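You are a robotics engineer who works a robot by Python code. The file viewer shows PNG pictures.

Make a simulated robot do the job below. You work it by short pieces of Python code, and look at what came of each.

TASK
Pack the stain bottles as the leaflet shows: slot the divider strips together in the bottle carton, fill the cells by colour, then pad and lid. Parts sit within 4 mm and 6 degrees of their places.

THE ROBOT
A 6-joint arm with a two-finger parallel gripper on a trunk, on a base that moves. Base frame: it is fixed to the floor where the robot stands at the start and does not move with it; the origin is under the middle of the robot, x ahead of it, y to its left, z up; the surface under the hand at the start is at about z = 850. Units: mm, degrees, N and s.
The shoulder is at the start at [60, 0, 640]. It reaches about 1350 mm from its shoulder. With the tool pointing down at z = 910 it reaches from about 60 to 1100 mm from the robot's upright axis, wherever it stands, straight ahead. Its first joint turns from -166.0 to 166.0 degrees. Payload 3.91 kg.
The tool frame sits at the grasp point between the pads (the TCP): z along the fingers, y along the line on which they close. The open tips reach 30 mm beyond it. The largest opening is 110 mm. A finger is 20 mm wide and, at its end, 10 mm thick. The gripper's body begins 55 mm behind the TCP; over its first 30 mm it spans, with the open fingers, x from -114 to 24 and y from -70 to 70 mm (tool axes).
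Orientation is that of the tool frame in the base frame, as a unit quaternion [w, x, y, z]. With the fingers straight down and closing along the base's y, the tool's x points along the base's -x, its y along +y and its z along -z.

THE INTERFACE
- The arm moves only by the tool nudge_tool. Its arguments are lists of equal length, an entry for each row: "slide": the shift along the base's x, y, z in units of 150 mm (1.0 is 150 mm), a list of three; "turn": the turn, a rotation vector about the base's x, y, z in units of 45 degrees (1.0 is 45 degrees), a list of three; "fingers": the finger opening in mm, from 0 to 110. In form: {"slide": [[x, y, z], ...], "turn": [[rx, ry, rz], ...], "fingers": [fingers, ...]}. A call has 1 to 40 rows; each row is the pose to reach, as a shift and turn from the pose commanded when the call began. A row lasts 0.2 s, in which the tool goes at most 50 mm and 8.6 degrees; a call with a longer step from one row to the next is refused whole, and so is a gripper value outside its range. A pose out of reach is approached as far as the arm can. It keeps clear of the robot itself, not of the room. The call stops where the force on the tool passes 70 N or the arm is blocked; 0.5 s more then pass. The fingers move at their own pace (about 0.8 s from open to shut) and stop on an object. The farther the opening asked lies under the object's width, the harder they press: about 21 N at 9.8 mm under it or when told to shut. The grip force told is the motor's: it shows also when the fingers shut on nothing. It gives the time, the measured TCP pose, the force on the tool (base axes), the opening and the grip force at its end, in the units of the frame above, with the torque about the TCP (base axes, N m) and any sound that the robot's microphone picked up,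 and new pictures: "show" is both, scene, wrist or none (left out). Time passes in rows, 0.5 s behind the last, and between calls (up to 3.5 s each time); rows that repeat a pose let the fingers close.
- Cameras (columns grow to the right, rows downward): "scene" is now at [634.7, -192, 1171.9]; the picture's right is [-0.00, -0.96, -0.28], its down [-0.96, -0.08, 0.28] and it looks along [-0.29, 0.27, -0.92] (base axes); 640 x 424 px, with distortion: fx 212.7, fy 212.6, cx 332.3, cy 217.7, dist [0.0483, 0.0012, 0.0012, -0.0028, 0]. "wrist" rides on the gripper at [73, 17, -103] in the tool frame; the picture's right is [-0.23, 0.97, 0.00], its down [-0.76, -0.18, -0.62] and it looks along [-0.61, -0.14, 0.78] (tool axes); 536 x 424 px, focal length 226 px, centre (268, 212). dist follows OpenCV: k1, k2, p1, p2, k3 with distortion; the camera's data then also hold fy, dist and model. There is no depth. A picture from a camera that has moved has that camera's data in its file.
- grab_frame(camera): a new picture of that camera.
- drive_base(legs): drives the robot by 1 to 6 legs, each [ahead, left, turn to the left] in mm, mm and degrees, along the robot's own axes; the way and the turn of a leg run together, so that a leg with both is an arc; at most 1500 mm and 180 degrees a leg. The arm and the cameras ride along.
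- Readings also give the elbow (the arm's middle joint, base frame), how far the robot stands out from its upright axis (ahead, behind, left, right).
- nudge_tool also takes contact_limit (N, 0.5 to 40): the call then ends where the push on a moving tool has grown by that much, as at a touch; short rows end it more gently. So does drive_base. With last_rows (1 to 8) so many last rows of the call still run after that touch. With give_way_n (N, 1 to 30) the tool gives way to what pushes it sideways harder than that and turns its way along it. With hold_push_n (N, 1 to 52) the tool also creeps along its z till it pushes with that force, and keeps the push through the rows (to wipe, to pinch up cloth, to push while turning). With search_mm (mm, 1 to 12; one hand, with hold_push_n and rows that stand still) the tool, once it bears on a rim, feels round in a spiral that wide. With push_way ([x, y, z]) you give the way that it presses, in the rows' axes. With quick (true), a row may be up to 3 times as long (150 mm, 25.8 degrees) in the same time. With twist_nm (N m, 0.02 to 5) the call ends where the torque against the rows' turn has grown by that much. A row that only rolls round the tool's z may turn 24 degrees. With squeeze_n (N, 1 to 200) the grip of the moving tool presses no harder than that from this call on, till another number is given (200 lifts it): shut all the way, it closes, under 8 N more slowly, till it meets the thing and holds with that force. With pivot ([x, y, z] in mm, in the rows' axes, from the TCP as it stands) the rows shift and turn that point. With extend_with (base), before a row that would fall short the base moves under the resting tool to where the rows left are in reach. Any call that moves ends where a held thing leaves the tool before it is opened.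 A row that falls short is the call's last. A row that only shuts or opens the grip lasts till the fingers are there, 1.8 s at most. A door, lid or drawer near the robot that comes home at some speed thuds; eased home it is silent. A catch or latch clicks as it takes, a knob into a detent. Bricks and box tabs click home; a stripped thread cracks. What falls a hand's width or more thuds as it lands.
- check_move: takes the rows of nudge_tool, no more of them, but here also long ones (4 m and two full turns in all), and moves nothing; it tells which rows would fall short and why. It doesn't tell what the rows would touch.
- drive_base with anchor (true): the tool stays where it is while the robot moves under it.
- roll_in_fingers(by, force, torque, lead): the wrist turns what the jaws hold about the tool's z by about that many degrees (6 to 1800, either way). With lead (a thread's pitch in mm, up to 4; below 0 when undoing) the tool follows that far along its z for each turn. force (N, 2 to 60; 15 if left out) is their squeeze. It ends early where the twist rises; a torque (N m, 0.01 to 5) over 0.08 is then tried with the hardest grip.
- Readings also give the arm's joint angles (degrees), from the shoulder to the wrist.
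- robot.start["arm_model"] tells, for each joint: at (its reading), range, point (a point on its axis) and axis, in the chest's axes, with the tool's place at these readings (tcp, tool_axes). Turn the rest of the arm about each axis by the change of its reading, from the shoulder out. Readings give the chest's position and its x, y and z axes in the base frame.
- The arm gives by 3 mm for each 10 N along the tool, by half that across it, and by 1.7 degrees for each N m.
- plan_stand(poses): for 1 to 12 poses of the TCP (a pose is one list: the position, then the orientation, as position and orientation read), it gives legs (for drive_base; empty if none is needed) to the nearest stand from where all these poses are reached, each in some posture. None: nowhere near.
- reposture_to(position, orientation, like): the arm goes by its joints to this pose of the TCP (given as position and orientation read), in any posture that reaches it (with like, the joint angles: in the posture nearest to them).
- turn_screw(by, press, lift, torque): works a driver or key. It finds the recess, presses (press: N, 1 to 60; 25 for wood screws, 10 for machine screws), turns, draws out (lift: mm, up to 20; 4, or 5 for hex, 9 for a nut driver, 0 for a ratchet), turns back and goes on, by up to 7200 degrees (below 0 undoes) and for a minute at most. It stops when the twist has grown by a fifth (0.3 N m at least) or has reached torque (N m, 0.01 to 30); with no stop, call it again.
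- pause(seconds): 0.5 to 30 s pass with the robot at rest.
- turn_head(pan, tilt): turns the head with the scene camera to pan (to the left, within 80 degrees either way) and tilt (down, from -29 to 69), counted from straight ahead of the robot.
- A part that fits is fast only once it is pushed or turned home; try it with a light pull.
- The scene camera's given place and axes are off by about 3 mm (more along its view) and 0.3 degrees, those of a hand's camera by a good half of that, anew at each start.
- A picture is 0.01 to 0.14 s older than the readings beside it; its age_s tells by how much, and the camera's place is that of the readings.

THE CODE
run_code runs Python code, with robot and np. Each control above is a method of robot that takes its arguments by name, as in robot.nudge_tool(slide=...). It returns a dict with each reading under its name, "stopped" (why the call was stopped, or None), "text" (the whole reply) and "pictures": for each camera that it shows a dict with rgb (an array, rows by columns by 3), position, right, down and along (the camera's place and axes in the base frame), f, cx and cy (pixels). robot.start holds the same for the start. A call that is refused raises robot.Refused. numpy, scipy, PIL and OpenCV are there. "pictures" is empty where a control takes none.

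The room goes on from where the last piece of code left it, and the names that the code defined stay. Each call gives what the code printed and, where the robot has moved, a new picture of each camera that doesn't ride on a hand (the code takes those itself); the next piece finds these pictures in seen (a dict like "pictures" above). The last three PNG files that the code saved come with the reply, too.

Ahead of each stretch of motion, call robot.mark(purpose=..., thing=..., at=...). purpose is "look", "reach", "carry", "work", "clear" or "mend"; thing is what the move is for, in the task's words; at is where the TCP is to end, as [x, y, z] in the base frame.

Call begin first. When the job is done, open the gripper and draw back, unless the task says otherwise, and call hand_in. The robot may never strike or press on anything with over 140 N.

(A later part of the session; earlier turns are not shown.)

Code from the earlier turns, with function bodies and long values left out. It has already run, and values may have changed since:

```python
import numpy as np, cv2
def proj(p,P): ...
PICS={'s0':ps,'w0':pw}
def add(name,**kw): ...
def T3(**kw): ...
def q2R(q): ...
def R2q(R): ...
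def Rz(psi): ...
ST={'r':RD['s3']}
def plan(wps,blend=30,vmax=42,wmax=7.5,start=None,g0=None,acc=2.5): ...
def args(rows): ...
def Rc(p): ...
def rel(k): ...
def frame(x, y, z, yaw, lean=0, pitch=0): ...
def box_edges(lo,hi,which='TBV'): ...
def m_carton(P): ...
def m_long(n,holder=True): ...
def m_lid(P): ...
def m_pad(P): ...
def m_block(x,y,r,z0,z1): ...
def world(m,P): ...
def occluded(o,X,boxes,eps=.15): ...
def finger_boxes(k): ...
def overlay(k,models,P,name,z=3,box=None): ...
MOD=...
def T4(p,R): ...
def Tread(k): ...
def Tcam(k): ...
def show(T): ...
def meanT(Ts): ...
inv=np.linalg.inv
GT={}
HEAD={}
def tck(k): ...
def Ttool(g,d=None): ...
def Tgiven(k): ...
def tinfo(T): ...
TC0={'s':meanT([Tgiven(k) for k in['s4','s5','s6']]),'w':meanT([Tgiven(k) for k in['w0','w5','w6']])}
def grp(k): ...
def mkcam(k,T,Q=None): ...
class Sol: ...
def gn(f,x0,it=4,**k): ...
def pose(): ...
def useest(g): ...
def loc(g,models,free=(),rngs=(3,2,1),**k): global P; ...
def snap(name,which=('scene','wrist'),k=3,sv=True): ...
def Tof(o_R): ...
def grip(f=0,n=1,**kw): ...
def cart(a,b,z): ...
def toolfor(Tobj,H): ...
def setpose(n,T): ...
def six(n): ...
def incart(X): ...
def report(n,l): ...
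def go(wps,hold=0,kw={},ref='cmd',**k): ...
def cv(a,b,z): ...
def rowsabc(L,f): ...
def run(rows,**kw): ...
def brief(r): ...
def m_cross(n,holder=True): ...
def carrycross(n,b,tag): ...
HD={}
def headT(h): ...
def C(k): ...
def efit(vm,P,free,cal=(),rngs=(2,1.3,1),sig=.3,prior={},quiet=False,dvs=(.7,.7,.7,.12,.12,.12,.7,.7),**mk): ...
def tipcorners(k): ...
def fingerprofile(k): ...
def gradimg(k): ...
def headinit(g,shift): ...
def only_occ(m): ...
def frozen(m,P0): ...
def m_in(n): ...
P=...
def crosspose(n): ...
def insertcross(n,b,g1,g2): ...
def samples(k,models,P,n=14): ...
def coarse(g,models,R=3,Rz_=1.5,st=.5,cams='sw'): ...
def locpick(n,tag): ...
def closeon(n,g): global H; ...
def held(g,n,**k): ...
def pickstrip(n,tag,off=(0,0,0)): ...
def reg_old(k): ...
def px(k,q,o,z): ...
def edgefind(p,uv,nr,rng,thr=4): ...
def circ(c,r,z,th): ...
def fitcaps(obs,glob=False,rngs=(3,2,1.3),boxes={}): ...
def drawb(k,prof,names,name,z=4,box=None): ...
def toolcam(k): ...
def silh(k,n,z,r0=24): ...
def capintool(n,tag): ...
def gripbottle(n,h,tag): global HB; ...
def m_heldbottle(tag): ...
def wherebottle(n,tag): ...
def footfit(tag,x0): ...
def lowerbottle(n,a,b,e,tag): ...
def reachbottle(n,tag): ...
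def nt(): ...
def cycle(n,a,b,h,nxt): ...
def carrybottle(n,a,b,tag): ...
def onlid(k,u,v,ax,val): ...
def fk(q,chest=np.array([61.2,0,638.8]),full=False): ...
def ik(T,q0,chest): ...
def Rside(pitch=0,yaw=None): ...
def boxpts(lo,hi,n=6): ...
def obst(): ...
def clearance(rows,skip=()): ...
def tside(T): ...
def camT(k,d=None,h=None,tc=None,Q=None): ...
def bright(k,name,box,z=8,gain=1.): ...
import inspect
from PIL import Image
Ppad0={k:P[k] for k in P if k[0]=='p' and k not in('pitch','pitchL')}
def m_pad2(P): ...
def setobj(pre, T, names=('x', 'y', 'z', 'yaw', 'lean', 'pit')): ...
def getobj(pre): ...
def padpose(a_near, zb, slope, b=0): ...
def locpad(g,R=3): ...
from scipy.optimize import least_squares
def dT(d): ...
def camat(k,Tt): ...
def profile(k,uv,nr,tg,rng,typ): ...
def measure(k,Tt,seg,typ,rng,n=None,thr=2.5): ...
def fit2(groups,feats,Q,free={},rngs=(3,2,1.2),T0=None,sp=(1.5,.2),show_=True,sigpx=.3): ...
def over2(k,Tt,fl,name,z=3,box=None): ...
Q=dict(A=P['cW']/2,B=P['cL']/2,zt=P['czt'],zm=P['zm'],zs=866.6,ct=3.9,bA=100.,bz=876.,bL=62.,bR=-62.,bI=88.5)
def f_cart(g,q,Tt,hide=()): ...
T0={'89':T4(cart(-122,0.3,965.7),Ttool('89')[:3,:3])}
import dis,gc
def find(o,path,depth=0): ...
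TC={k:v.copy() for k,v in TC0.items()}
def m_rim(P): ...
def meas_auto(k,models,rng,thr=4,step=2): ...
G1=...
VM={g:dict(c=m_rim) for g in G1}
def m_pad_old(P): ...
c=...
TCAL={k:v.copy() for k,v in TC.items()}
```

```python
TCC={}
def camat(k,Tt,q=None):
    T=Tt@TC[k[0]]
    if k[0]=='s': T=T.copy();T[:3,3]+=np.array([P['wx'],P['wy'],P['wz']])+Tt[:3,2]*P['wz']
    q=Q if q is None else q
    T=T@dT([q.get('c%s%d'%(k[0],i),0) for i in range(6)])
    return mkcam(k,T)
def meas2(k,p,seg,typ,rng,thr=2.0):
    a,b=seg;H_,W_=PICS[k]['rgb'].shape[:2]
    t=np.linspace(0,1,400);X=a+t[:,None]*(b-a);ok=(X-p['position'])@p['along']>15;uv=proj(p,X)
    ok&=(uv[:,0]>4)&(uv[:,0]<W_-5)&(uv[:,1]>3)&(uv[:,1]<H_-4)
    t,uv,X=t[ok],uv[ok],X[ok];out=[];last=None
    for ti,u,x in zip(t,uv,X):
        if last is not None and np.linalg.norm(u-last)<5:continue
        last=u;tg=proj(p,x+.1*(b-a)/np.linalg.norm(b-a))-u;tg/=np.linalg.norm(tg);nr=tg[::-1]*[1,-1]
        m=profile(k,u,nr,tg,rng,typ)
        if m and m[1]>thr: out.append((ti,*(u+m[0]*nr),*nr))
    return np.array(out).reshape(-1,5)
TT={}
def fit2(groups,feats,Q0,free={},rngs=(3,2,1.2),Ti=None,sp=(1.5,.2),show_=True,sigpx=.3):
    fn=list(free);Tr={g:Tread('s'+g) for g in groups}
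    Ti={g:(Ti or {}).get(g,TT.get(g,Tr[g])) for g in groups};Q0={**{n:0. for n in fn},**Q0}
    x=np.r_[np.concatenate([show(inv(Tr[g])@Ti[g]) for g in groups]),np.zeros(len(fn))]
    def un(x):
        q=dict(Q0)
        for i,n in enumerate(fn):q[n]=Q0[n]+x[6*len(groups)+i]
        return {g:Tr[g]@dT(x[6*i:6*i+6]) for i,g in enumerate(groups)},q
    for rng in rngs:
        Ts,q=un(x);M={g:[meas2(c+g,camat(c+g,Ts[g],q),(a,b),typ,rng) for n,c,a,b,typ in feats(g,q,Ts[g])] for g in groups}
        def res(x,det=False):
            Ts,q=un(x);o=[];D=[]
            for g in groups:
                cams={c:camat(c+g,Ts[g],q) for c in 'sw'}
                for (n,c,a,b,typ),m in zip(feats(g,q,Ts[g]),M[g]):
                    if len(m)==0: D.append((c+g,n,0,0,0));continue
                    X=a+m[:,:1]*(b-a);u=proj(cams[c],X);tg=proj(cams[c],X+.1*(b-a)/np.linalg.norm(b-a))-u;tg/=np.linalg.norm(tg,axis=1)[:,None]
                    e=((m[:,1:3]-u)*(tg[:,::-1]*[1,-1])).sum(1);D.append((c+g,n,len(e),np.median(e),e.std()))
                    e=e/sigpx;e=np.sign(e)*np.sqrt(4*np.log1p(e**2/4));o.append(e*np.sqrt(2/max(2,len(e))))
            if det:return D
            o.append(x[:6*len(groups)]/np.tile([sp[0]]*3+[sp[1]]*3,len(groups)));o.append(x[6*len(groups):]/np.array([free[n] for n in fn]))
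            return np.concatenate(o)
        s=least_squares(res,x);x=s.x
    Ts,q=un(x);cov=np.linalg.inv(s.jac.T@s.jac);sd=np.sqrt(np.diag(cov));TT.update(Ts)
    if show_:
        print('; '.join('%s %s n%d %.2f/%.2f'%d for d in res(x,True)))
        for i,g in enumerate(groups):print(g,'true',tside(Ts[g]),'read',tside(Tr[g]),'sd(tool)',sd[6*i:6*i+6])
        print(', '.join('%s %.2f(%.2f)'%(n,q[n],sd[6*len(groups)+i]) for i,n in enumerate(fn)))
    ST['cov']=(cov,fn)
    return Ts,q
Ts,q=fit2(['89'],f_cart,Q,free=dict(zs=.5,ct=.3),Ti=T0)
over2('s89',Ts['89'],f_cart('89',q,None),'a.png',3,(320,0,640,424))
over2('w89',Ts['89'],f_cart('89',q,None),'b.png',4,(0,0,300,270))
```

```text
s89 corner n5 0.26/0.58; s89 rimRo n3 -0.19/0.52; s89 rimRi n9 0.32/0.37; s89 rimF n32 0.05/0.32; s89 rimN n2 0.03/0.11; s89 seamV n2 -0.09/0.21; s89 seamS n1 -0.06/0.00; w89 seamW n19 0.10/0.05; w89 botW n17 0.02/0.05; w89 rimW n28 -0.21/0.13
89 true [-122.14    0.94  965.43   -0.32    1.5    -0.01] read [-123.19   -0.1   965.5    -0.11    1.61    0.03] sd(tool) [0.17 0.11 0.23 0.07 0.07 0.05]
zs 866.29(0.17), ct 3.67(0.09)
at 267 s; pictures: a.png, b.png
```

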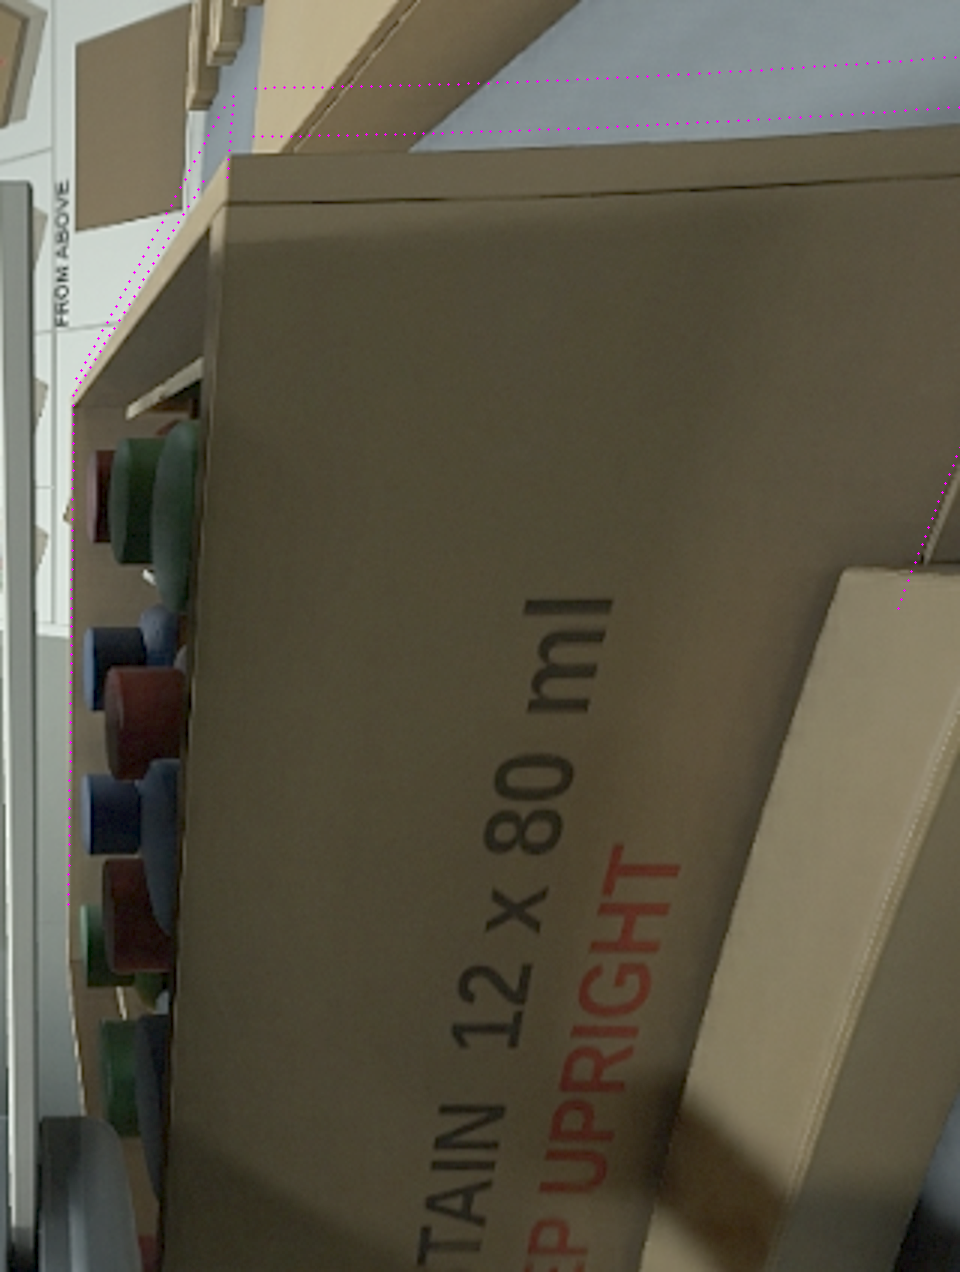

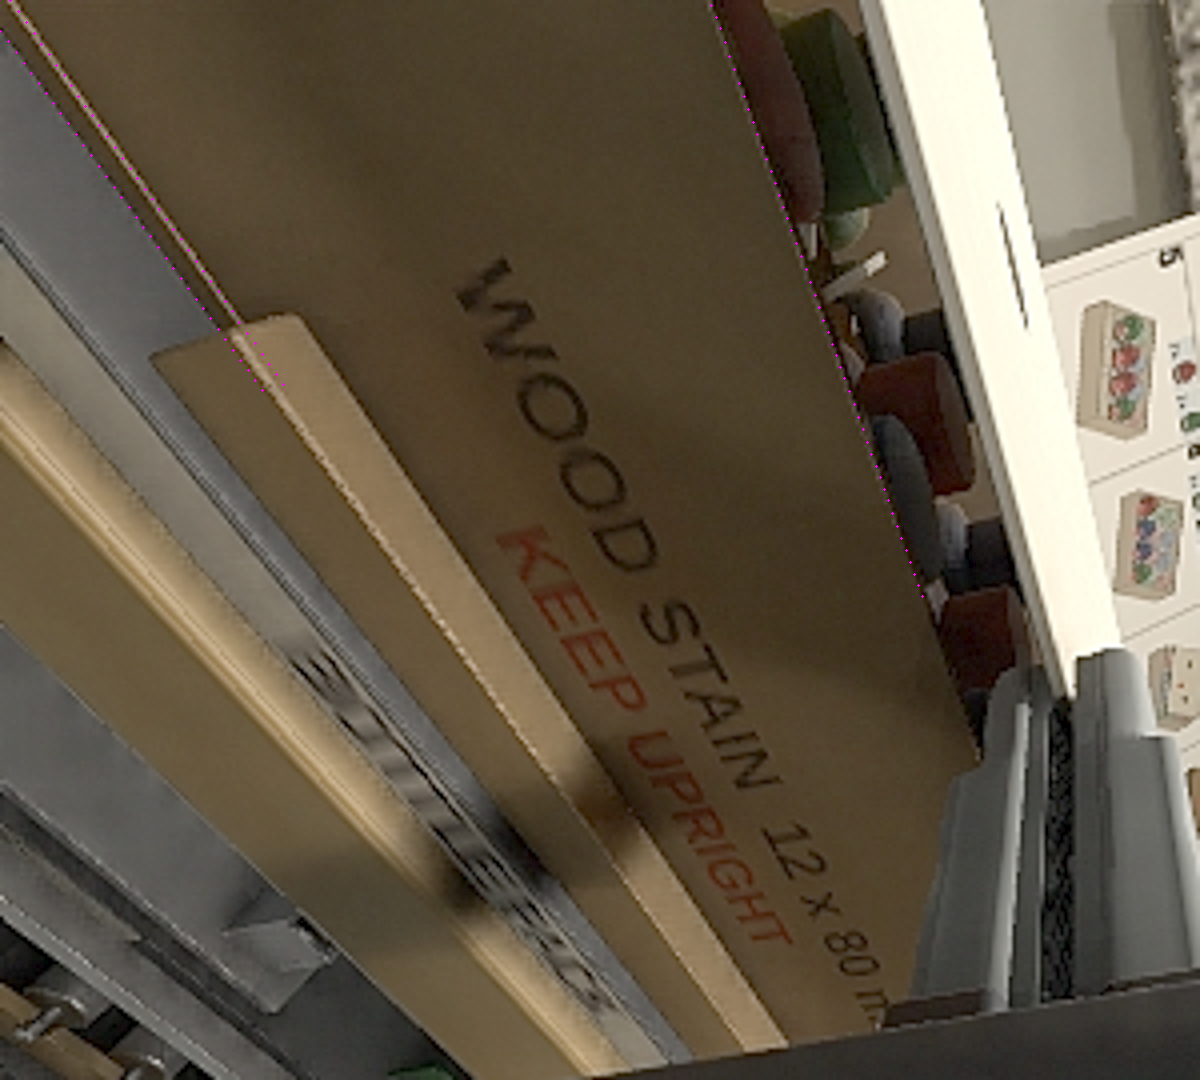

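```python
Q.update(zs=866.3,ct=3.8,la=incart(np.array([P['lx'],P['ly'],0]))[0],lb=incart(np.array([P['lx'],P['ly'],0]))[1],lyw=P['lyaw']-P['cyaw'],lA=P['lW']/2,lB=P['lL']/2,lh=P['lh'],lt=3.,ltp=3.4)
def lidT(q): 
    F=frame(*cart(q['la'],q['lb'],q['zm']+q['lh']),P['cyaw']+q['lyw']);return T4(F[0],F[1])
def f_lidrest(g,q):
    T=lidT(q);A,B,h=q['lA'],q['lB'],q['lh'];c=lambda *x:T[:3,:3]@np.array(x,float)+T[:3,3]
    if g in('85','86'):
        L=[('lR','s',c(-A,-B,-h+2),c(-A,-B,-5),'s'),('lbot','s',c(-A,-B+2,-h),c(-A,-B+22,-h),'s'),('lbot2','s',c(-A,-B+22,-h),c(-A,-20,-h),'s'),
           ('ltop','s',c(-A,-B+.5,0),c(-A,-B+4,0),'s'),('lbotw','w',c(-A,10,-h),c(-A,B-3,-h),'s'),('lseam','s',c(-A,-B+q['lt'],-h+2),c(-A,-B+q['lt'],-6),'v'),
           ('lseamT','s',c(-A,-B+4,-q['ltp']),c(-A,-B+18,-q['ltp']),'v')]
        if g=='85':L+=[('lL','s',c(-A,B,-h+8),c(-A,B,-3),'s'),('lRw','w',c(-A,-B,-h+2),c(-A,-B,-3),'s')]
        return L
    if g=='88':
        return [('lRt','s',c(-A+3,-B,0),c(A-3,-B,0),'s'),('lF','s',c(A,-B+3,0),c(A,B-3,0),'s'),('lLt','s',c(A-50,B,0),c(A-3,B,0),'s'),
                ('lLtw','w',c(-A+3,B,0),c(A-3,B,0),'s'),('lFw','w',c(A,-B+30,0),c(A,B-3,0),'s'),('lLw','w',c(-A,B,-h+3),c(-A,B,-4),'s'),('lbotw','w',c(-A,-40,-h),c(-A,B-3,-h),'s'),
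                ('lseamTw','w',c(-A,20,-q['ltp']),c(-A,B-5,-q['ltp']),'v')]
    if g=='89':
        return [('lLb','s',c(10,B,-h),c(A-30,B,-h),'s'),('lF','s',c(A,B-90,0),c(A,B-15,0),'s')]
    return []
def f_all(g,q,Tt):
    A,B,zt,zm=q['A'],q['B'],q['zt'],q['zm'];c=cart;L=f_lidrest(g,q)
    if g=='89':L+=f_cart(g,q,Tt)
    if g in('85','86'):L+=[('cFR','s',c(A,-B,905),c(A,-B,zt-3),'s'),('cRim','s',c(A-(60 if g=='85' else 40),-B,zt),c(A-3,-B,zt),'s')]
    if g=='88':L+=[('cFR','s',c(A,-B,890),c(A,-B,zt-3),'s')]
    return L
for g in['85','86','88','89']:TT[g]=Ttool(g)
for g in['85','86','88','89']:
    k='s'+g;print(k,[(n,len(m),round(float(np.median(((m[:,1:3]-proj(camat(k,TT[g]),a+m[:,:1]*(b-a)))*m[:,3:5]).sum(1))),1)) for n,c,a,b,typ in f_all(g,Q,TT[g]) if c=='s' for m in [meas2(k,camat(k,TT[g]),(a,b),typ,12 if n in('corner','lR','seamV','lseam','rimRo') else 4)] if len(m)])
over2('s89',TT['89'],f_all('89',Q,None),'a.png',3,(320,0,640,424))
over2('s86',TT['86'],f_all('86',Q,None),'b.png',3,(240,0,500,424))
print(PICS['s89']['cx'],PICS['s89']['f'],PICS['s89'].get('dist'))
```

```text
s85 [('lR', 9, 7.2), ('lbot', 7, 0.4), ('lbot2', 24, 0.4), ('ltop', 1, 0.9), ('lseam', 9, 2.6), ('lseamT', 5, 0.0), ('lL', 5, 1.6), ('cFR', 4, -0.0), ('cRim', 3, -0.8)]
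s86 [('lR', 7, -1.8), ('lbot', 14, 0.0), ('lbot2', 38, 0.1), ('lseam', 15, 3.8), ('lseamT', 10, 0.1), ('cFR', 4, 1.9), ('cRim', 2, 1.0)]
s88 [('lRt', 14, 3.0), ('lF', 39, 0.0), ('lLt', 5, 1.5), ('cFR', 6, 2.1)]
s89 [('lLb', 1, -2.3), ('lF', 7, -0.4), ('corner', 30, 4.9), ('rimRo', 18, 7.2), ('rimRi', 13, 0.1), ('rimF', 33, 0.4), ('rimN', 4, -0.1), ('seamV', 43, 1.1)]
332.3 212.7 [ 0.05  0.    0.   -0.    0.  ]
at 267 s; pictures: a.png, b.png
```

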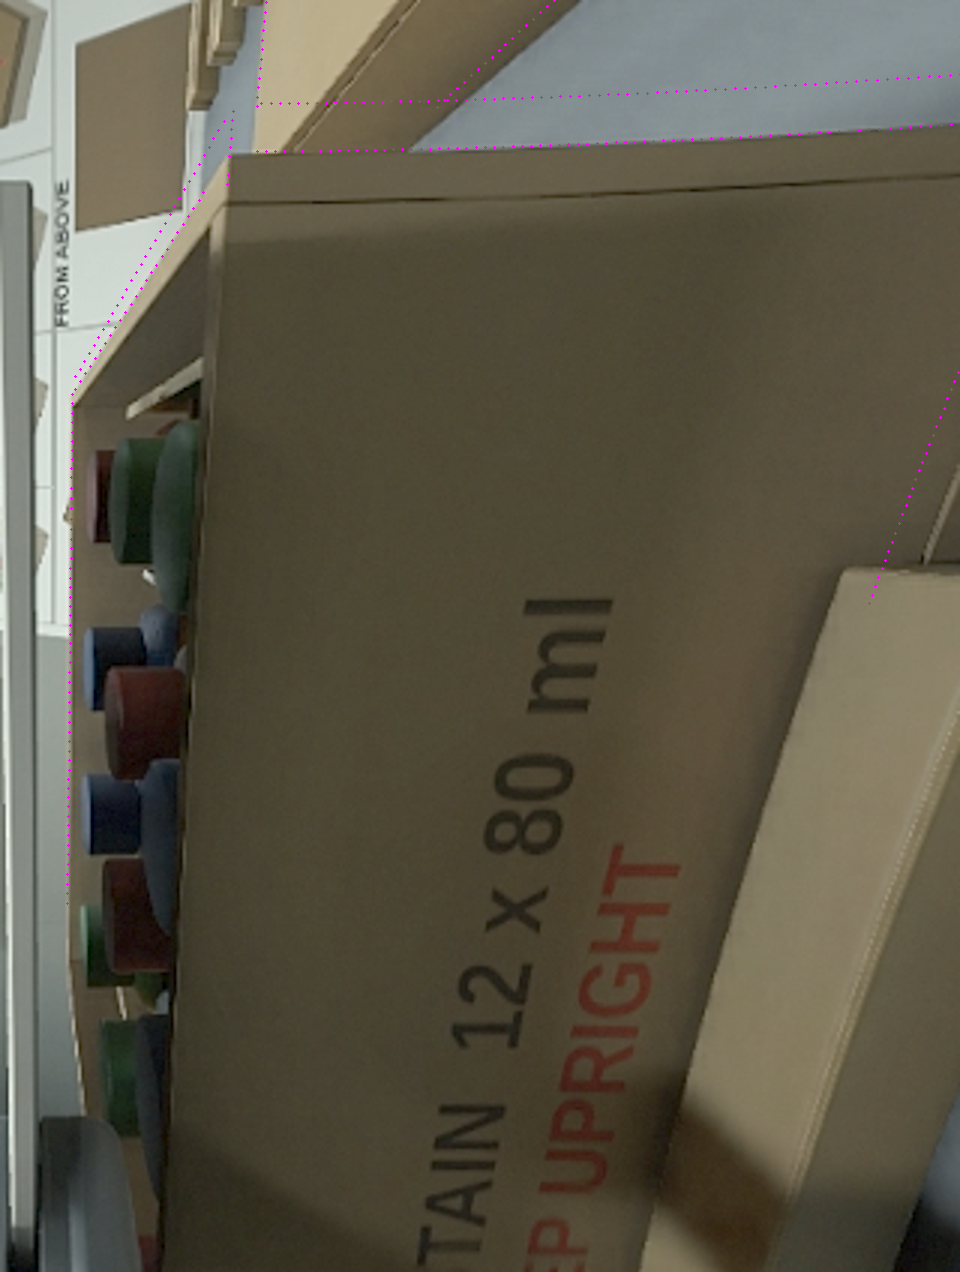

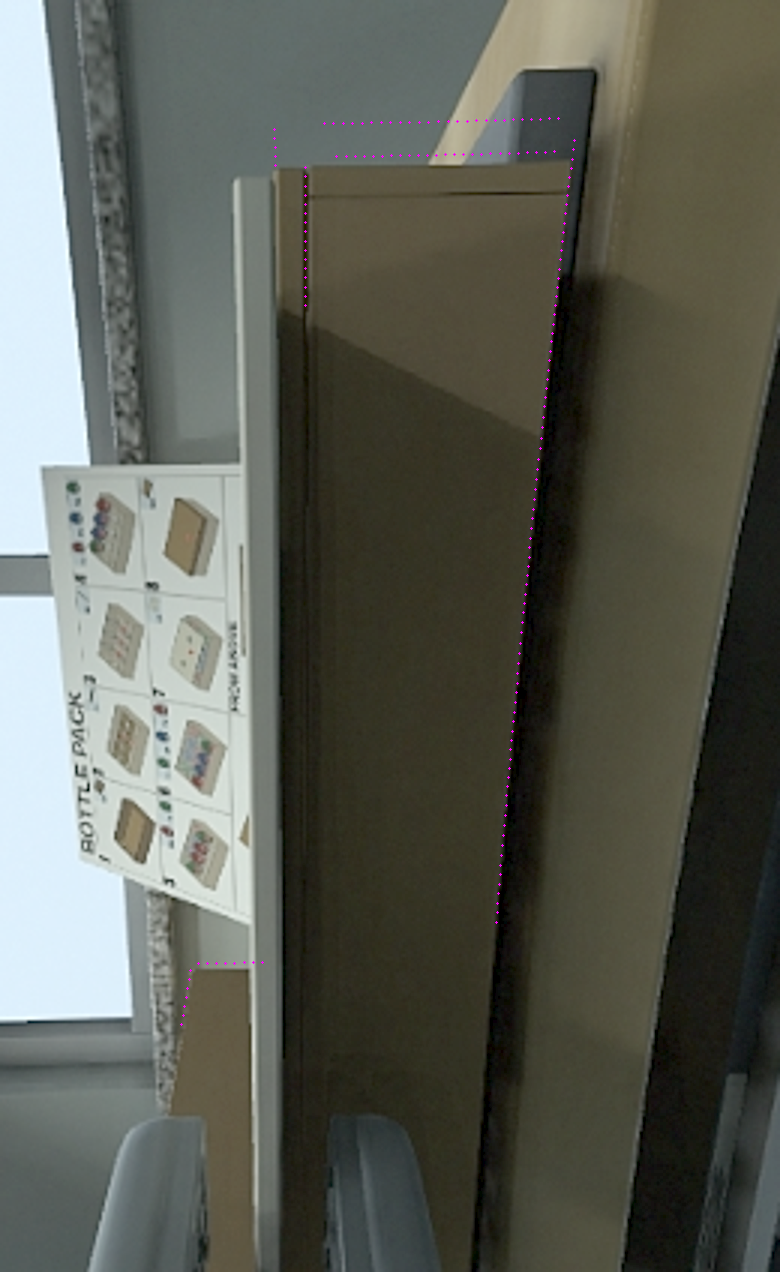

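```python
TC['s']=TCAL['s'].copy();TC['s'][0,3]-=3.7
for rng in (4,2.5,1.5,1.2):
    for c in 's':
        M={}
        for g in VM:
            try: m=meas_auto(c+g,VM[g],rng)
            except Exception as e: continue
            if len(m)>5:M[g]=m
        base=TC[c].copy()
        def res(x):
            tc=dict(TC);tc[c]=base@dT(x);o=[]
            for g,m in M.items():
                p=mkcam(c+g,camT(c+g,tc=tc));o.append(((m[:,3:5]-proj(p,m[:,:3]))*m[:,5:7]).sum(1))
            return np.concatenate(o)
        s=least_squares(res,np.zeros(6),loss='cauchy',f_scale=.3);TC[c]=base@dT(s.x)
        print(rng,c,s.x,len(s.fun),np.median(abs(s.fun)))
        if rng==1.2:
            i=0
            for g,m in M.items(): print(g,len(m),'%.2f'%np.median(abs(s.fun[i:i+len(m)])),end='; ');i+=len(m)
            print()
print({k:show(v) for k,v in TC.items()})
TCAL={k:v.copy() for k,v in TC.items()}
for g in['85','86','88','89']:
    k='s'+g;print(k,[(n,len(m),round(float(np.median(((m[:,1:3]-proj(camat(k,TT[g]),a+m[:,:1]*(b-a)))*m[:,3:5]).sum(1))),1)) for n,c,a,b,typ in f_all(g,Q,TT[g]) if c=='s' for m in [meas2(k,camat(k,TT[g]),(a,b),typ,12 if n in('corner','lR','seamV','lseam','rimRo') else 4)] if len(m)])
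over2('s89',TT['89'],f_all('89',Q,None),'a.png',3,(320,0,640,424))
```

```text
4 s [ 0.04 -0.15 -0.03 -0.01 -0.01 -0.  ] 2933 0.19095783721564116
2.5 s [ 0.01 -0.   -0.   -0.   -0.    0.  ] 2987 0.1718507860168016
1.5 s [-0.   -0.01  0.   -0.    0.   -0.  ] 3001 0.1657910225213261
1.2 s [-0.  0. -0.  0.  0. -0.] 2931 0.15745919647802759
4 178 0.08; 5 124 0.10; 6 58 0.20; 9 132 0.14; 15 135 0.15; 20 74 0.21; 21 58 0.19; 25 108 0.30; 29 67 0.26; 34 103 0.23; 39 93 0.18; 43 128 0.17; 47 128 0.12; 51 134 0.15; 55 171 0.16; 59 175 0.12; 63 135 0.19; 67 137 0.14; 71 191 0.15; 75 190 0.11; 79 150 0.18; 85 107 0.46; 86 53 0.21; 88 102 0.17; 
{'s': array([-89.45,  -0.85, -36.58, -11.68,  11.95, -89.22]), 'w': array([  71.64,   17.4 , -104.66,  -27.36,  -34.75,   98.79])}
s85 [('lR', 9, 0.1), ('lbot', 7, 0.3), ('lbot2', 23, 0.4), ('ltop', 2, 0.9), ('lseam', 9, -4.4), ('lseamT', 5, 0.0), ('lL', 5, -1.8), ('cFR', 4, 0.1), ('cRim', 4, -0.4)]
s86 [('lR', 16, 0.3), ('lbot', 13, 0.1), ('lbot2', 37, 0.2), ('ltop', 3, -1.9), ('lseam', 15, -9.6), ('lseamT', 9, 0.2), ('cFR', 4, -0.0), ('cRim', 1, 3.4)]
s88 [('lRt', 27, 0.1), ('lF', 38, 0.0), ('lLt', 5, 0.0), ('cFR', 6, 0.1)]
s89 [('lLb', 12, 0.6), ('lF', 8, -0.4), ('corner', 44, 0.1), ('rimRo', 18, 4.2), ('rimRi', 14, 0.4), ('rimF', 33, 0.3), ('rimN', 5, -0.1), ('seamV', 44, 1.4)]
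at 267 s; pictures: a.png
```

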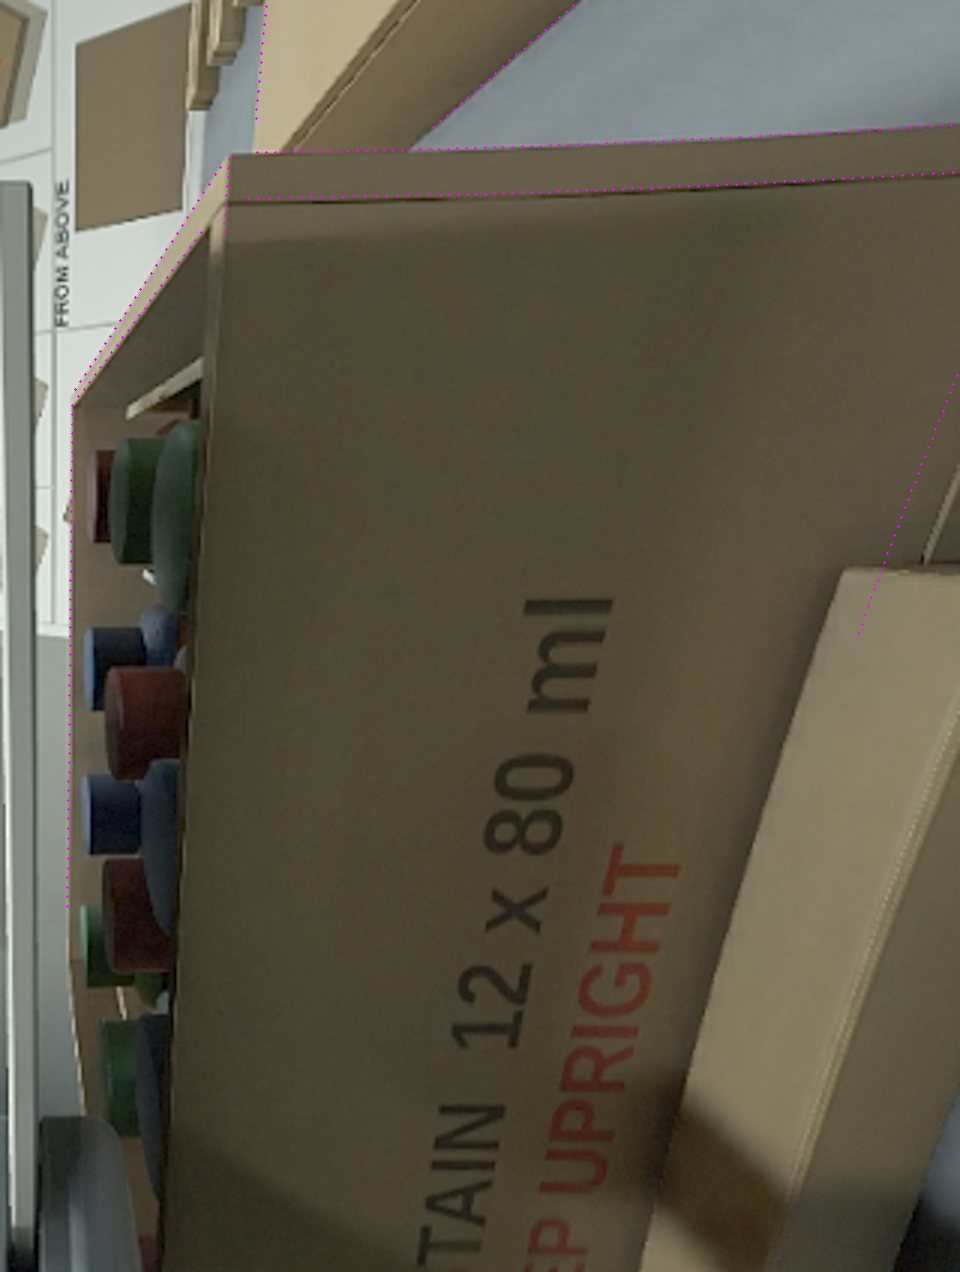

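```python
TT['89']=T4(cart(-122,-0.8,965.5),Ttool('89')[:3,:3])
Q['lt']=2.6
Ts,q=fit2(['85','86','88','89'],f_all,Q,free=dict(zs=.5,ct=.3,lt=.5,ltp=.5,la=.7,lb=.7,lyw=.15,lh=.4,lA=.3,lB=.3,zm=.3,**{'cs%d'%i:(.5 if i<3 else .1) for i in range(6)},**{'cw%d'%i:(.4 if i<3 else .1) for i in range(6)}),rngs=(4,2.5,1.5,1.2))
over2('s89',Ts['89'],f_all('89',q,None),'a.png',3,(320,0,640,424))
over2('w88',Ts['88'],f_all('88',q,None),'b.png',4,(0,0,300,270))
```

```text
s85 lR n9 0.06/0.09; s85 lbot n7 -0.19/0.08; s85 lbot2 n23 0.03/0.11; s85 ltop n2 0.16/0.05; w85 lbotw n27 0.06/0.08; s85 lseam n1 0.00/0.00; s85 lseamT n5 -0.03/0.06; s85 lL n3 -0.31/0.35; w85 lRw n5 -0.62/0.21; s85 cFR n4 0.19/0.04; s85 cRim n4 -0.06/0.52; s86 lR n16 -0.03/0.14; s86 lbot n13 -0.10/0.12; s86 lbot2 n37 0.13/0.11; s86 ltop n3 0.10/0.12; w86 lbotw n32 0.13/0.05; s86 lseam n15 0.11/0.18; s86 lseamT n9 -0.04/0.14; s86 cFR n4 -0.06/0.11; s86 cRim n3 0.36/0.14; s88 lRt n27 -0.04/0.20; s88 lF n38 0.17/0.14; s88 lLt n5 0.14/0.03; w88 lLtw n11 -0.03/0.45; w88 lFw n31 -0.01/0.11; w88 lLw n5 -0.07/0.42; w88 lbotw n43 -0.16/0.24; w88 lseamTw n34 0.29/0.27; s88 cFR n7 -0.14/0.09; s89 lLb n12 -0.02/0.07; s89 lF n8 -0.27/0.13; s89 corner n43 0.04/0.22; s89 rimRo n17 -0.03/0.09; s89 rimRi n14 -0.05/0.08; s89 rimF n32 0.51/0.22; s89 rimN n6 0.12/0.10; s89 seamV n44 0.05/0.15; s89 seamS n5 0.04/0.19; w89 seamW n18 -0.07/0.08; w89 botW n17 0.03/0.08; w89 rimW n28 -0.11/0.12
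85 true [-240.96 -295.73  898.38    0.64   -0.08    0.28] read [-241.28 -296.34  897.4     0.7    -0.01    0.11] sd(tool) [0.63 0.49 0.67 0.14 0.12 0.09]
86 true [-178.42 -295.95  898.69    0.21    0.47    0.23] read [-179.91 -295.32  897.3     0.17    0.16    0.19] sd(tool) [0.56 0.4  0.62 0.13 0.11 0.09]
88 true [-167.02 -261.22  991.61    0.23    0.13   -0.12] read [-167.99 -260.59  990.5     0.07    0.18   -0.04] sd(tool) [0.58 0.58 0.63 0.12 0.13 0.11]
89 true [-121.32   -0.39  965.08    0.06    1.64    0.08] read [-123.19   -0.1   965.5    -0.11    1.61    0.03] sd(tool) [0.41 0.33 0.42 0.09 0.11 0.08]
zs 866.27(0.24), ct 3.91(0.07), lt 2.92(0.08), ltp 3.04(0.09), la -37.09(0.46), lb -296.15(0.28), lyw -0.02(0.10), lh 33.47(0.15), lA 92.38(0.25), lB 124.92(0.21), zm 862.75(0.19), cs0 -0.30(0.33), cs1 -0.55(0.40), cs2 -0.32(0.36), cs3 0.04(0.07), cs4 0.04(0.07), cs5 0.05(0.07), cw0 -0.04(0.32), cw1 -0.52(0.34), cw2 0.14(0.35), cw3 0.18(0.08), cw4 -0.04(0.08), cw5 0.00(0.08)
at 267 s; pictures: a.png, b.png
```

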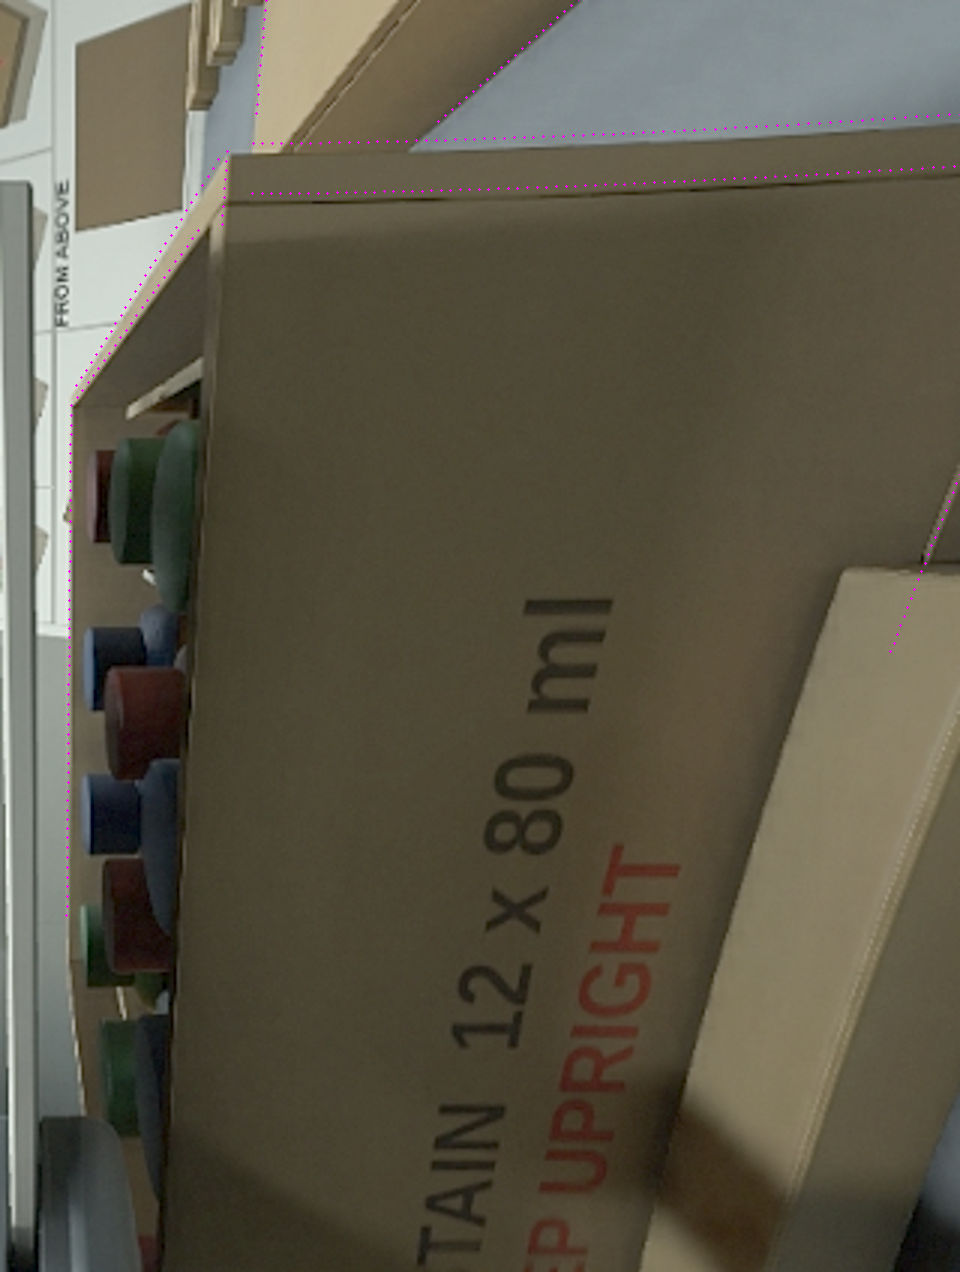

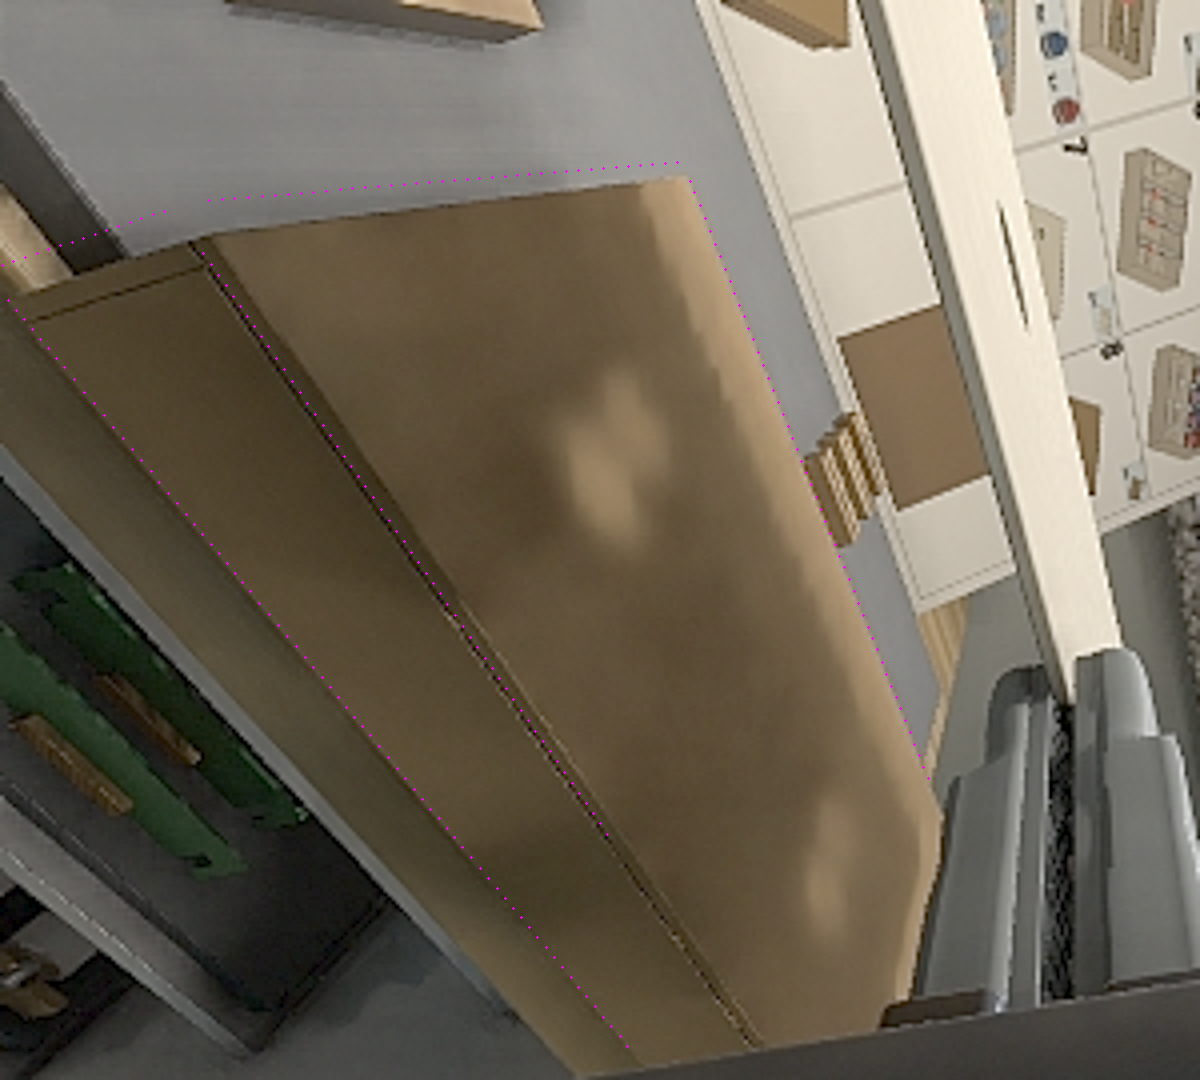

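```python
TC['w']=TCAL['w'].copy();TC['w'][0,3]+=3.8
for rng in (4,2.5,1.5,1.2):
    for c in 'w':
        M={}
        for g in VM:
            try: m=meas_auto(c+g,VM[g],rng)
            except Exception as e: continue
            if len(m)>5:M[g]=m
        base=TC[c].copy()
        def res(x):
            tc=dict(TC);tc[c]=base@dT(x);o=[]
            for g,m in M.items():
                p=mkcam(c+g,camT(c+g,tc=tc));o.append(((m[:,3:5]-proj(p,m[:,:3]))*m[:,5:7]).sum(1))
            return np.concatenate(o)
        s=least_squares(res,np.zeros(6),loss='cauchy',f_scale=.3);TC[c]=base@dT(s.x)
        print(rng,c,s.x,len(s.fun),np.median(abs(s.fun)))
        if rng==1.2:
            i=0
            for g,m in M.items(): print(g,len(m),'%.2f'%np.median(abs(s.fun[i:i+len(m)])),end='; ');i+=len(m)
            print()
print({k:show(v) for k,v in TC.items()})
TCAL={k:v.copy() for k,v in TC.items()}
def over2(k,Tt,fl,name,z=3,box=None,q=None):
    H_,W_=PICS[k]['rgb'].shape[:2];box=box or (0,0,W_,H_)
    im=np.array(Image.fromarray(PICS[k]['rgb']).crop(box).resize(((box[2]-box[0])*z,(box[3]-box[1])*z),Image.BICUBIC));im=(255*(im/255.)**.6).astype(np.uint8)
    p=camat(k,Tt,q)
    for n,c,a,b,typ in fl:
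        if c!=k[0]:continue
        X=a+np.linspace(0,1,400)[:,None]*(b-a);X=X[(X-p['position'])@p['along']>15];last=None
        for u in proj(p,X):
            if last is not None and np.linalg.norm(u-last)<3:continue
            last=u;v=((u-box[:2]+.5)*z-.5)
            if abs(v).max()<5000:cv2.circle(im,(int(round(v[0])),int(round(v[1]))),1,(255,0,255),-1)
    Image.fromarray(im).save(name)
FREE=dict(zs=.5,ct=.3,lt=.5,ltp=.5,la=.7,lb=.7,lyw=.15,lh=.4,lA=.3,lB=.3,zm=.3,**{'cs%d'%i:(.4 if i<3 else .1) for i in range(6)},**{'cw%d'%i:(.3 if i<3 else .1) for i in range(6)})
for g in['85','86','88']:TT[g]=Ttool(g)
Ts,q=fit2(['85','86','88','89'],f_all,Q,free=FREE,rngs=(4,2.5,1.5,1.2))
over2('s89',Ts['89'],f_all('89',q,None),'a.png',3,(320,0,640,424),q)
over2('w88',Ts['88'],f_all('88',q,None),'b.png',4,(0,0,300,270),q)
```

```text
4 w [ 0.01  0.1   0.03  0.03 -0.   -0.  ] 2353 0.1789365643713762
2.5 w [-0.02  0.    0.02  0.    0.01 -0.  ] 2334 0.12461569978669876
1.5 w [ 0.01 -0.01 -0.01 -0.   -0.   -0.  ] 2492 0.11444914244957835
1.2 w [-0.01 -0.02 -0.01 -0.01  0.    0.  ] 2483 0.11217625864270381
5 84 0.12; 6 65 0.12; 7 31 0.08; 9 79 0.11; 15 103 0.10; 20 153 0.14; 21 94 0.17; 25 129 0.11; 29 74 0.10; 30 43 0.14; 34 81 0.03; 39 94 0.07; 43 103 0.07; 47 96 0.08; 51 154 0.17; 55 155 0.13; 59 132 0.08; 63 111 0.13; 67 109 0.19; 71 138 0.11; 75 120 0.05; 79 129 0.07; 85 77 0.32; 86 39 0.15; 88 90 0.17; 
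{'s': array([-89.45,  -0.85, -36.58, -11.68,  11.95, -89.22]), 'w': array([  75.36,   17.37, -104.69,  -27.34,  -34.73,   98.79])}
s85 lR n9 0.01/0.10; s85 lbot n7 -0.13/0.08; s85 lbot2 n23 0.06/0.11; s85 ltop n2 0.11/0.05; w85 lbotw n27 0.03/0.08; s85 lseam n1 -0.02/0.00; s85 lseamT n5 -0.06/0.05; s85 lL n5 -0.06/0.56; w85 lRw n5 -0.19/0.19; s85 cFR n4 0.17/0.04; s85 cRim n4 -0.06/0.52; s86 lR n16 -0.04/0.14; s86 lbot n13 -0.09/0.12; s86 lbot2 n36 0.12/0.11; s86 ltop n3 0.10/0.12; w86 lbotw n33 0.13/0.05; s86 lseam n15 0.12/0.18; s86 lseamT n9 -0.03/0.14; s86 cFR n4 -0.04/0.10; s86 cRim n3 0.35/0.14; s88 lRt n27 -0.05/0.20; s88 lF n38 0.14/0.14; s88 lLt n5 0.13/0.04; w88 lLtw n23 -0.00/0.12; w88 lFw n30 -0.03/0.08; w88 lLw n9 0.01/0.12; w88 lbotw n41 -0.15/0.13; w88 lseamTw n34 0.26/0.23; s88 cFR n7 -0.14/0.09; s89 lLb n12 -0.04/0.06; s89 lF n8 -0.23/0.12; s89 corner n43 0.06/0.22; s89 rimRo n17 -0.03/0.09; s89 rimRi n14 -0.06/0.08; s89 rimF n32 0.48/0.21; s89 rimN n6 0.14/0.11; s89 seamV n44 0.05/0.15; s89 seamS n5 0.03/0.19; w89 seamW n18 -0.05/0.06; w89 botW n17 0.05/0.06; w89 rimW n27 -0.15/0.13
85 true [-241.5  -296.14  898.5     0.53   -0.08    0.26] read [-241.28 -296.34  897.4     0.7    -0.01    0.11] sd(tool) [0.61 0.47 0.65 0.14 0.11 0.09]
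86 true [-178.59 -296.52  898.78    0.16    0.46    0.21] read [-179.91 -295.32  897.3     0.17    0.16    0.19] sd(tool) [0.54 0.37 0.6  0.13 0.11 0.08]
88 true [-166.92 -261.77  991.88    0.21    0.17   -0.14] read [-167.99 -260.59  990.5     0.07    0.18   -0.04] sd(tool) [0.54 0.56 0.61 0.12 0.11 0.11]
89 true [-121.42   -0.88  965.19    0.      1.64    0.08] read [-123.19   -0.1   965.5    -0.11    1.61    0.03] sd(tool) [0.36 0.28 0.38 0.09 0.1  0.08]
zs 866.21(0.24), ct 3.91(0.07), lt 2.93(0.08), ltp 3.05(0.09), la -37.06(0.45), lb -296.22(0.28), lyw 0.03(0.10), lh 33.58(0.15), lA 92.35(0.25), lB 124.94(0.21), zm 862.67(0.19), cs0 -0.21(0.28), cs1 -0.12(0.34), cs2 -0.05(0.30), cs3 -0.01(0.07), cs4 0.05(0.07), cs5 0.06(0.07), cw0 0.04(0.25), cw1 -0.08(0.27), cw2 0.15(0.27), cw3 0.02(0.07), cw4 0.01(0.07), cw5 0.00(0.08)
at 267 s; pictures: a.png, b.png
```

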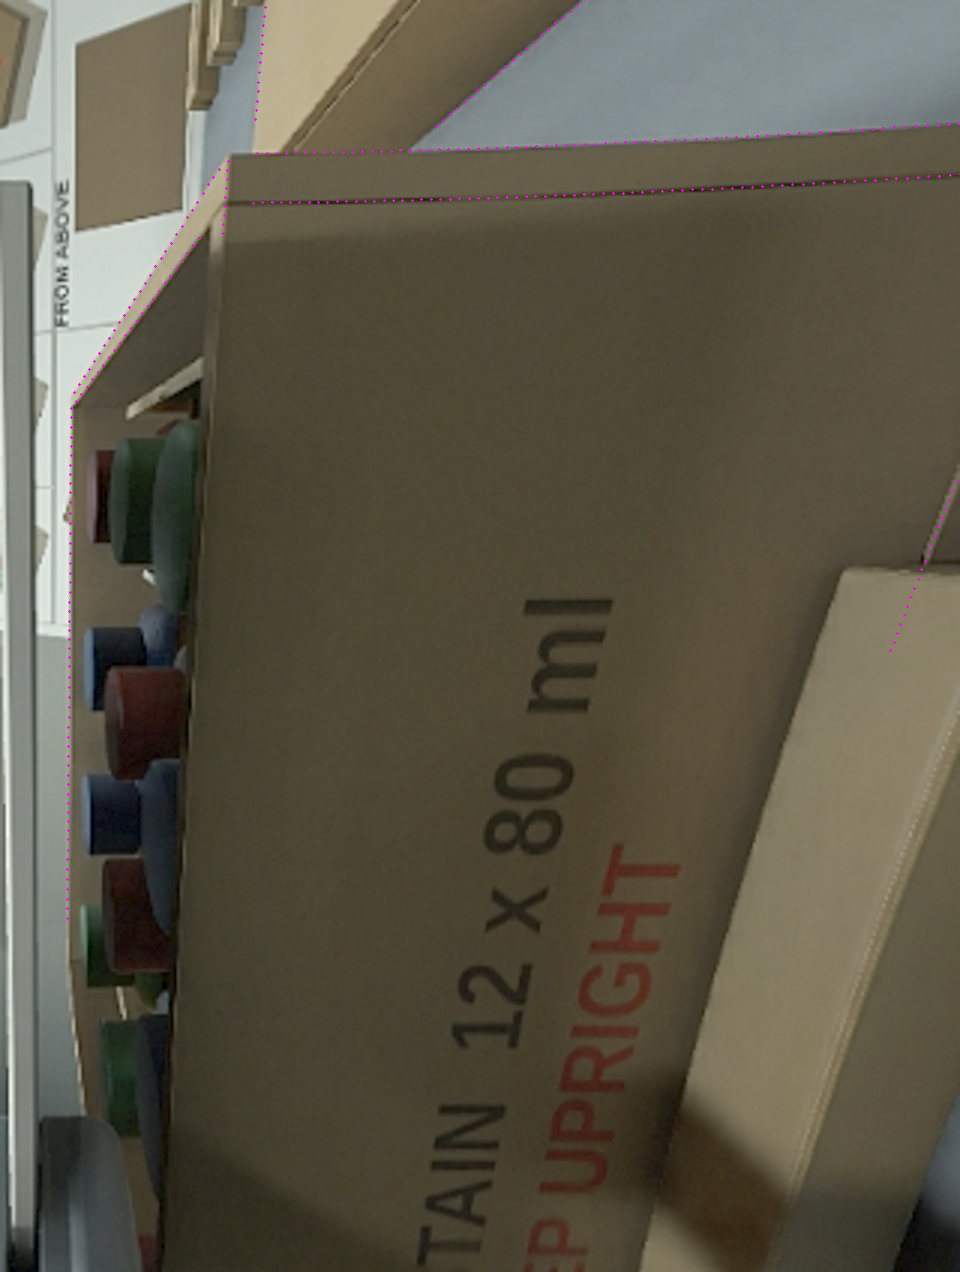

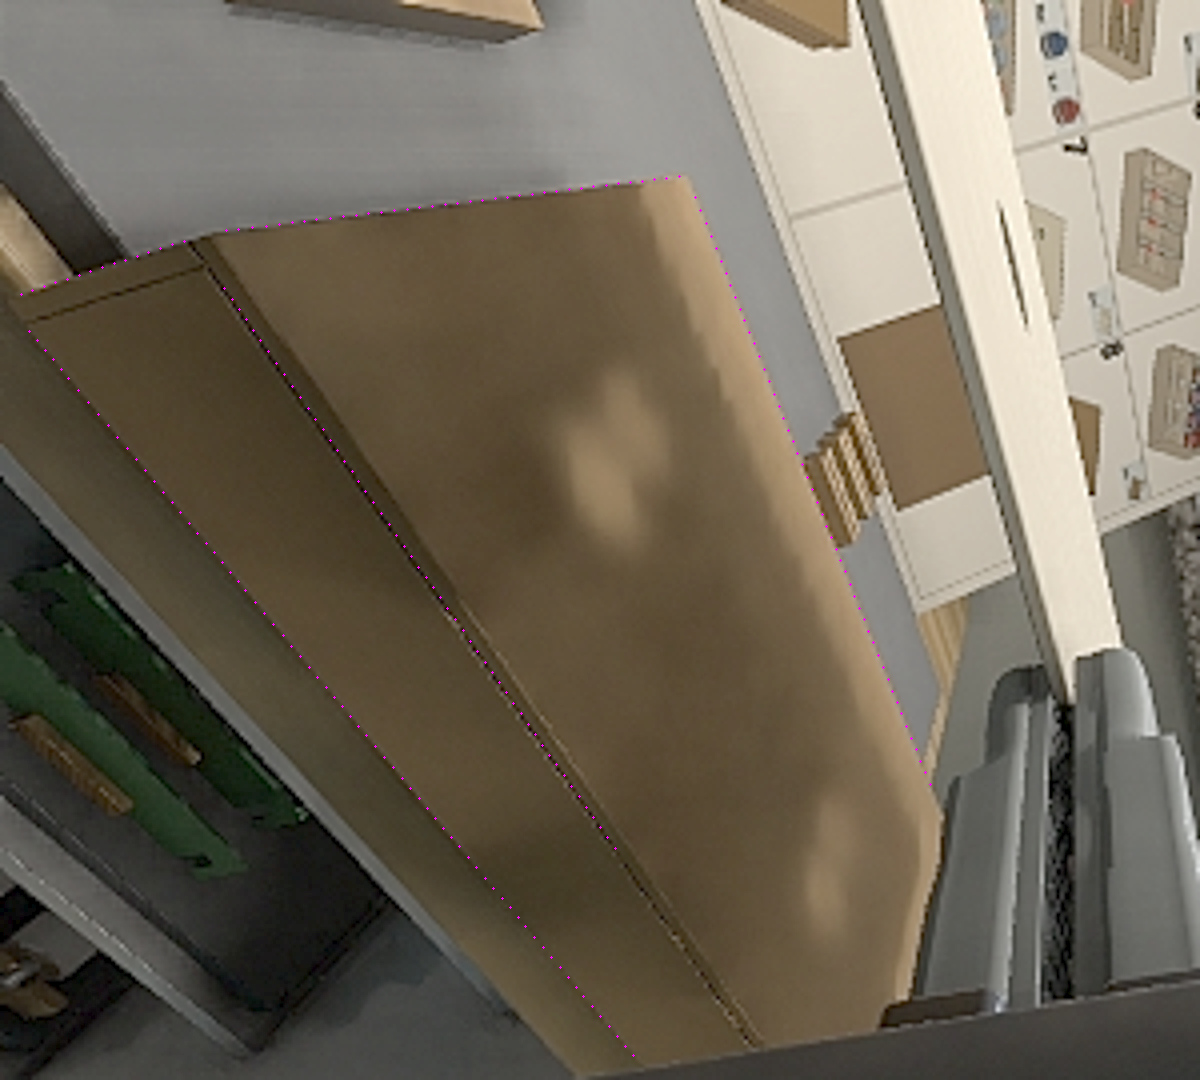

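```python
Q.update(q)
cur=tside(TT['89'])
d=np.array([-120.2,-0.3,946.6])-cur[:3];print(d)
rows=rowsabc([(d[0]*.6,d[1]*.6,-4),(d[0],d[1],-9),(d[0],d[1],-13.5),(d[0],d[1],-16.5),(d[0],d[1],d[2])],0)
robot.mark(purpose='carry',thing='pad',at=[float(x) for x in cart(-120.2,-0.3,946.6)])
r=run(rows,contact_limit=2.5)
snap('90',k=2)
```

```text
[  1.22   0.58 -18.59]
t 267.9 pose [317.9  -24.6  946.8  -79.79   0.03  88.39] F [1.0, 0.2, 1.3] M [-0.03, -0.02, -0.01] gap 2.4 grip 21.0 stop None
   read-cmd [-2.26  0.7   1.67 -0.07 -0.27  0.02]
at 268 s; pictures: scene, s90.png, w90.png
```

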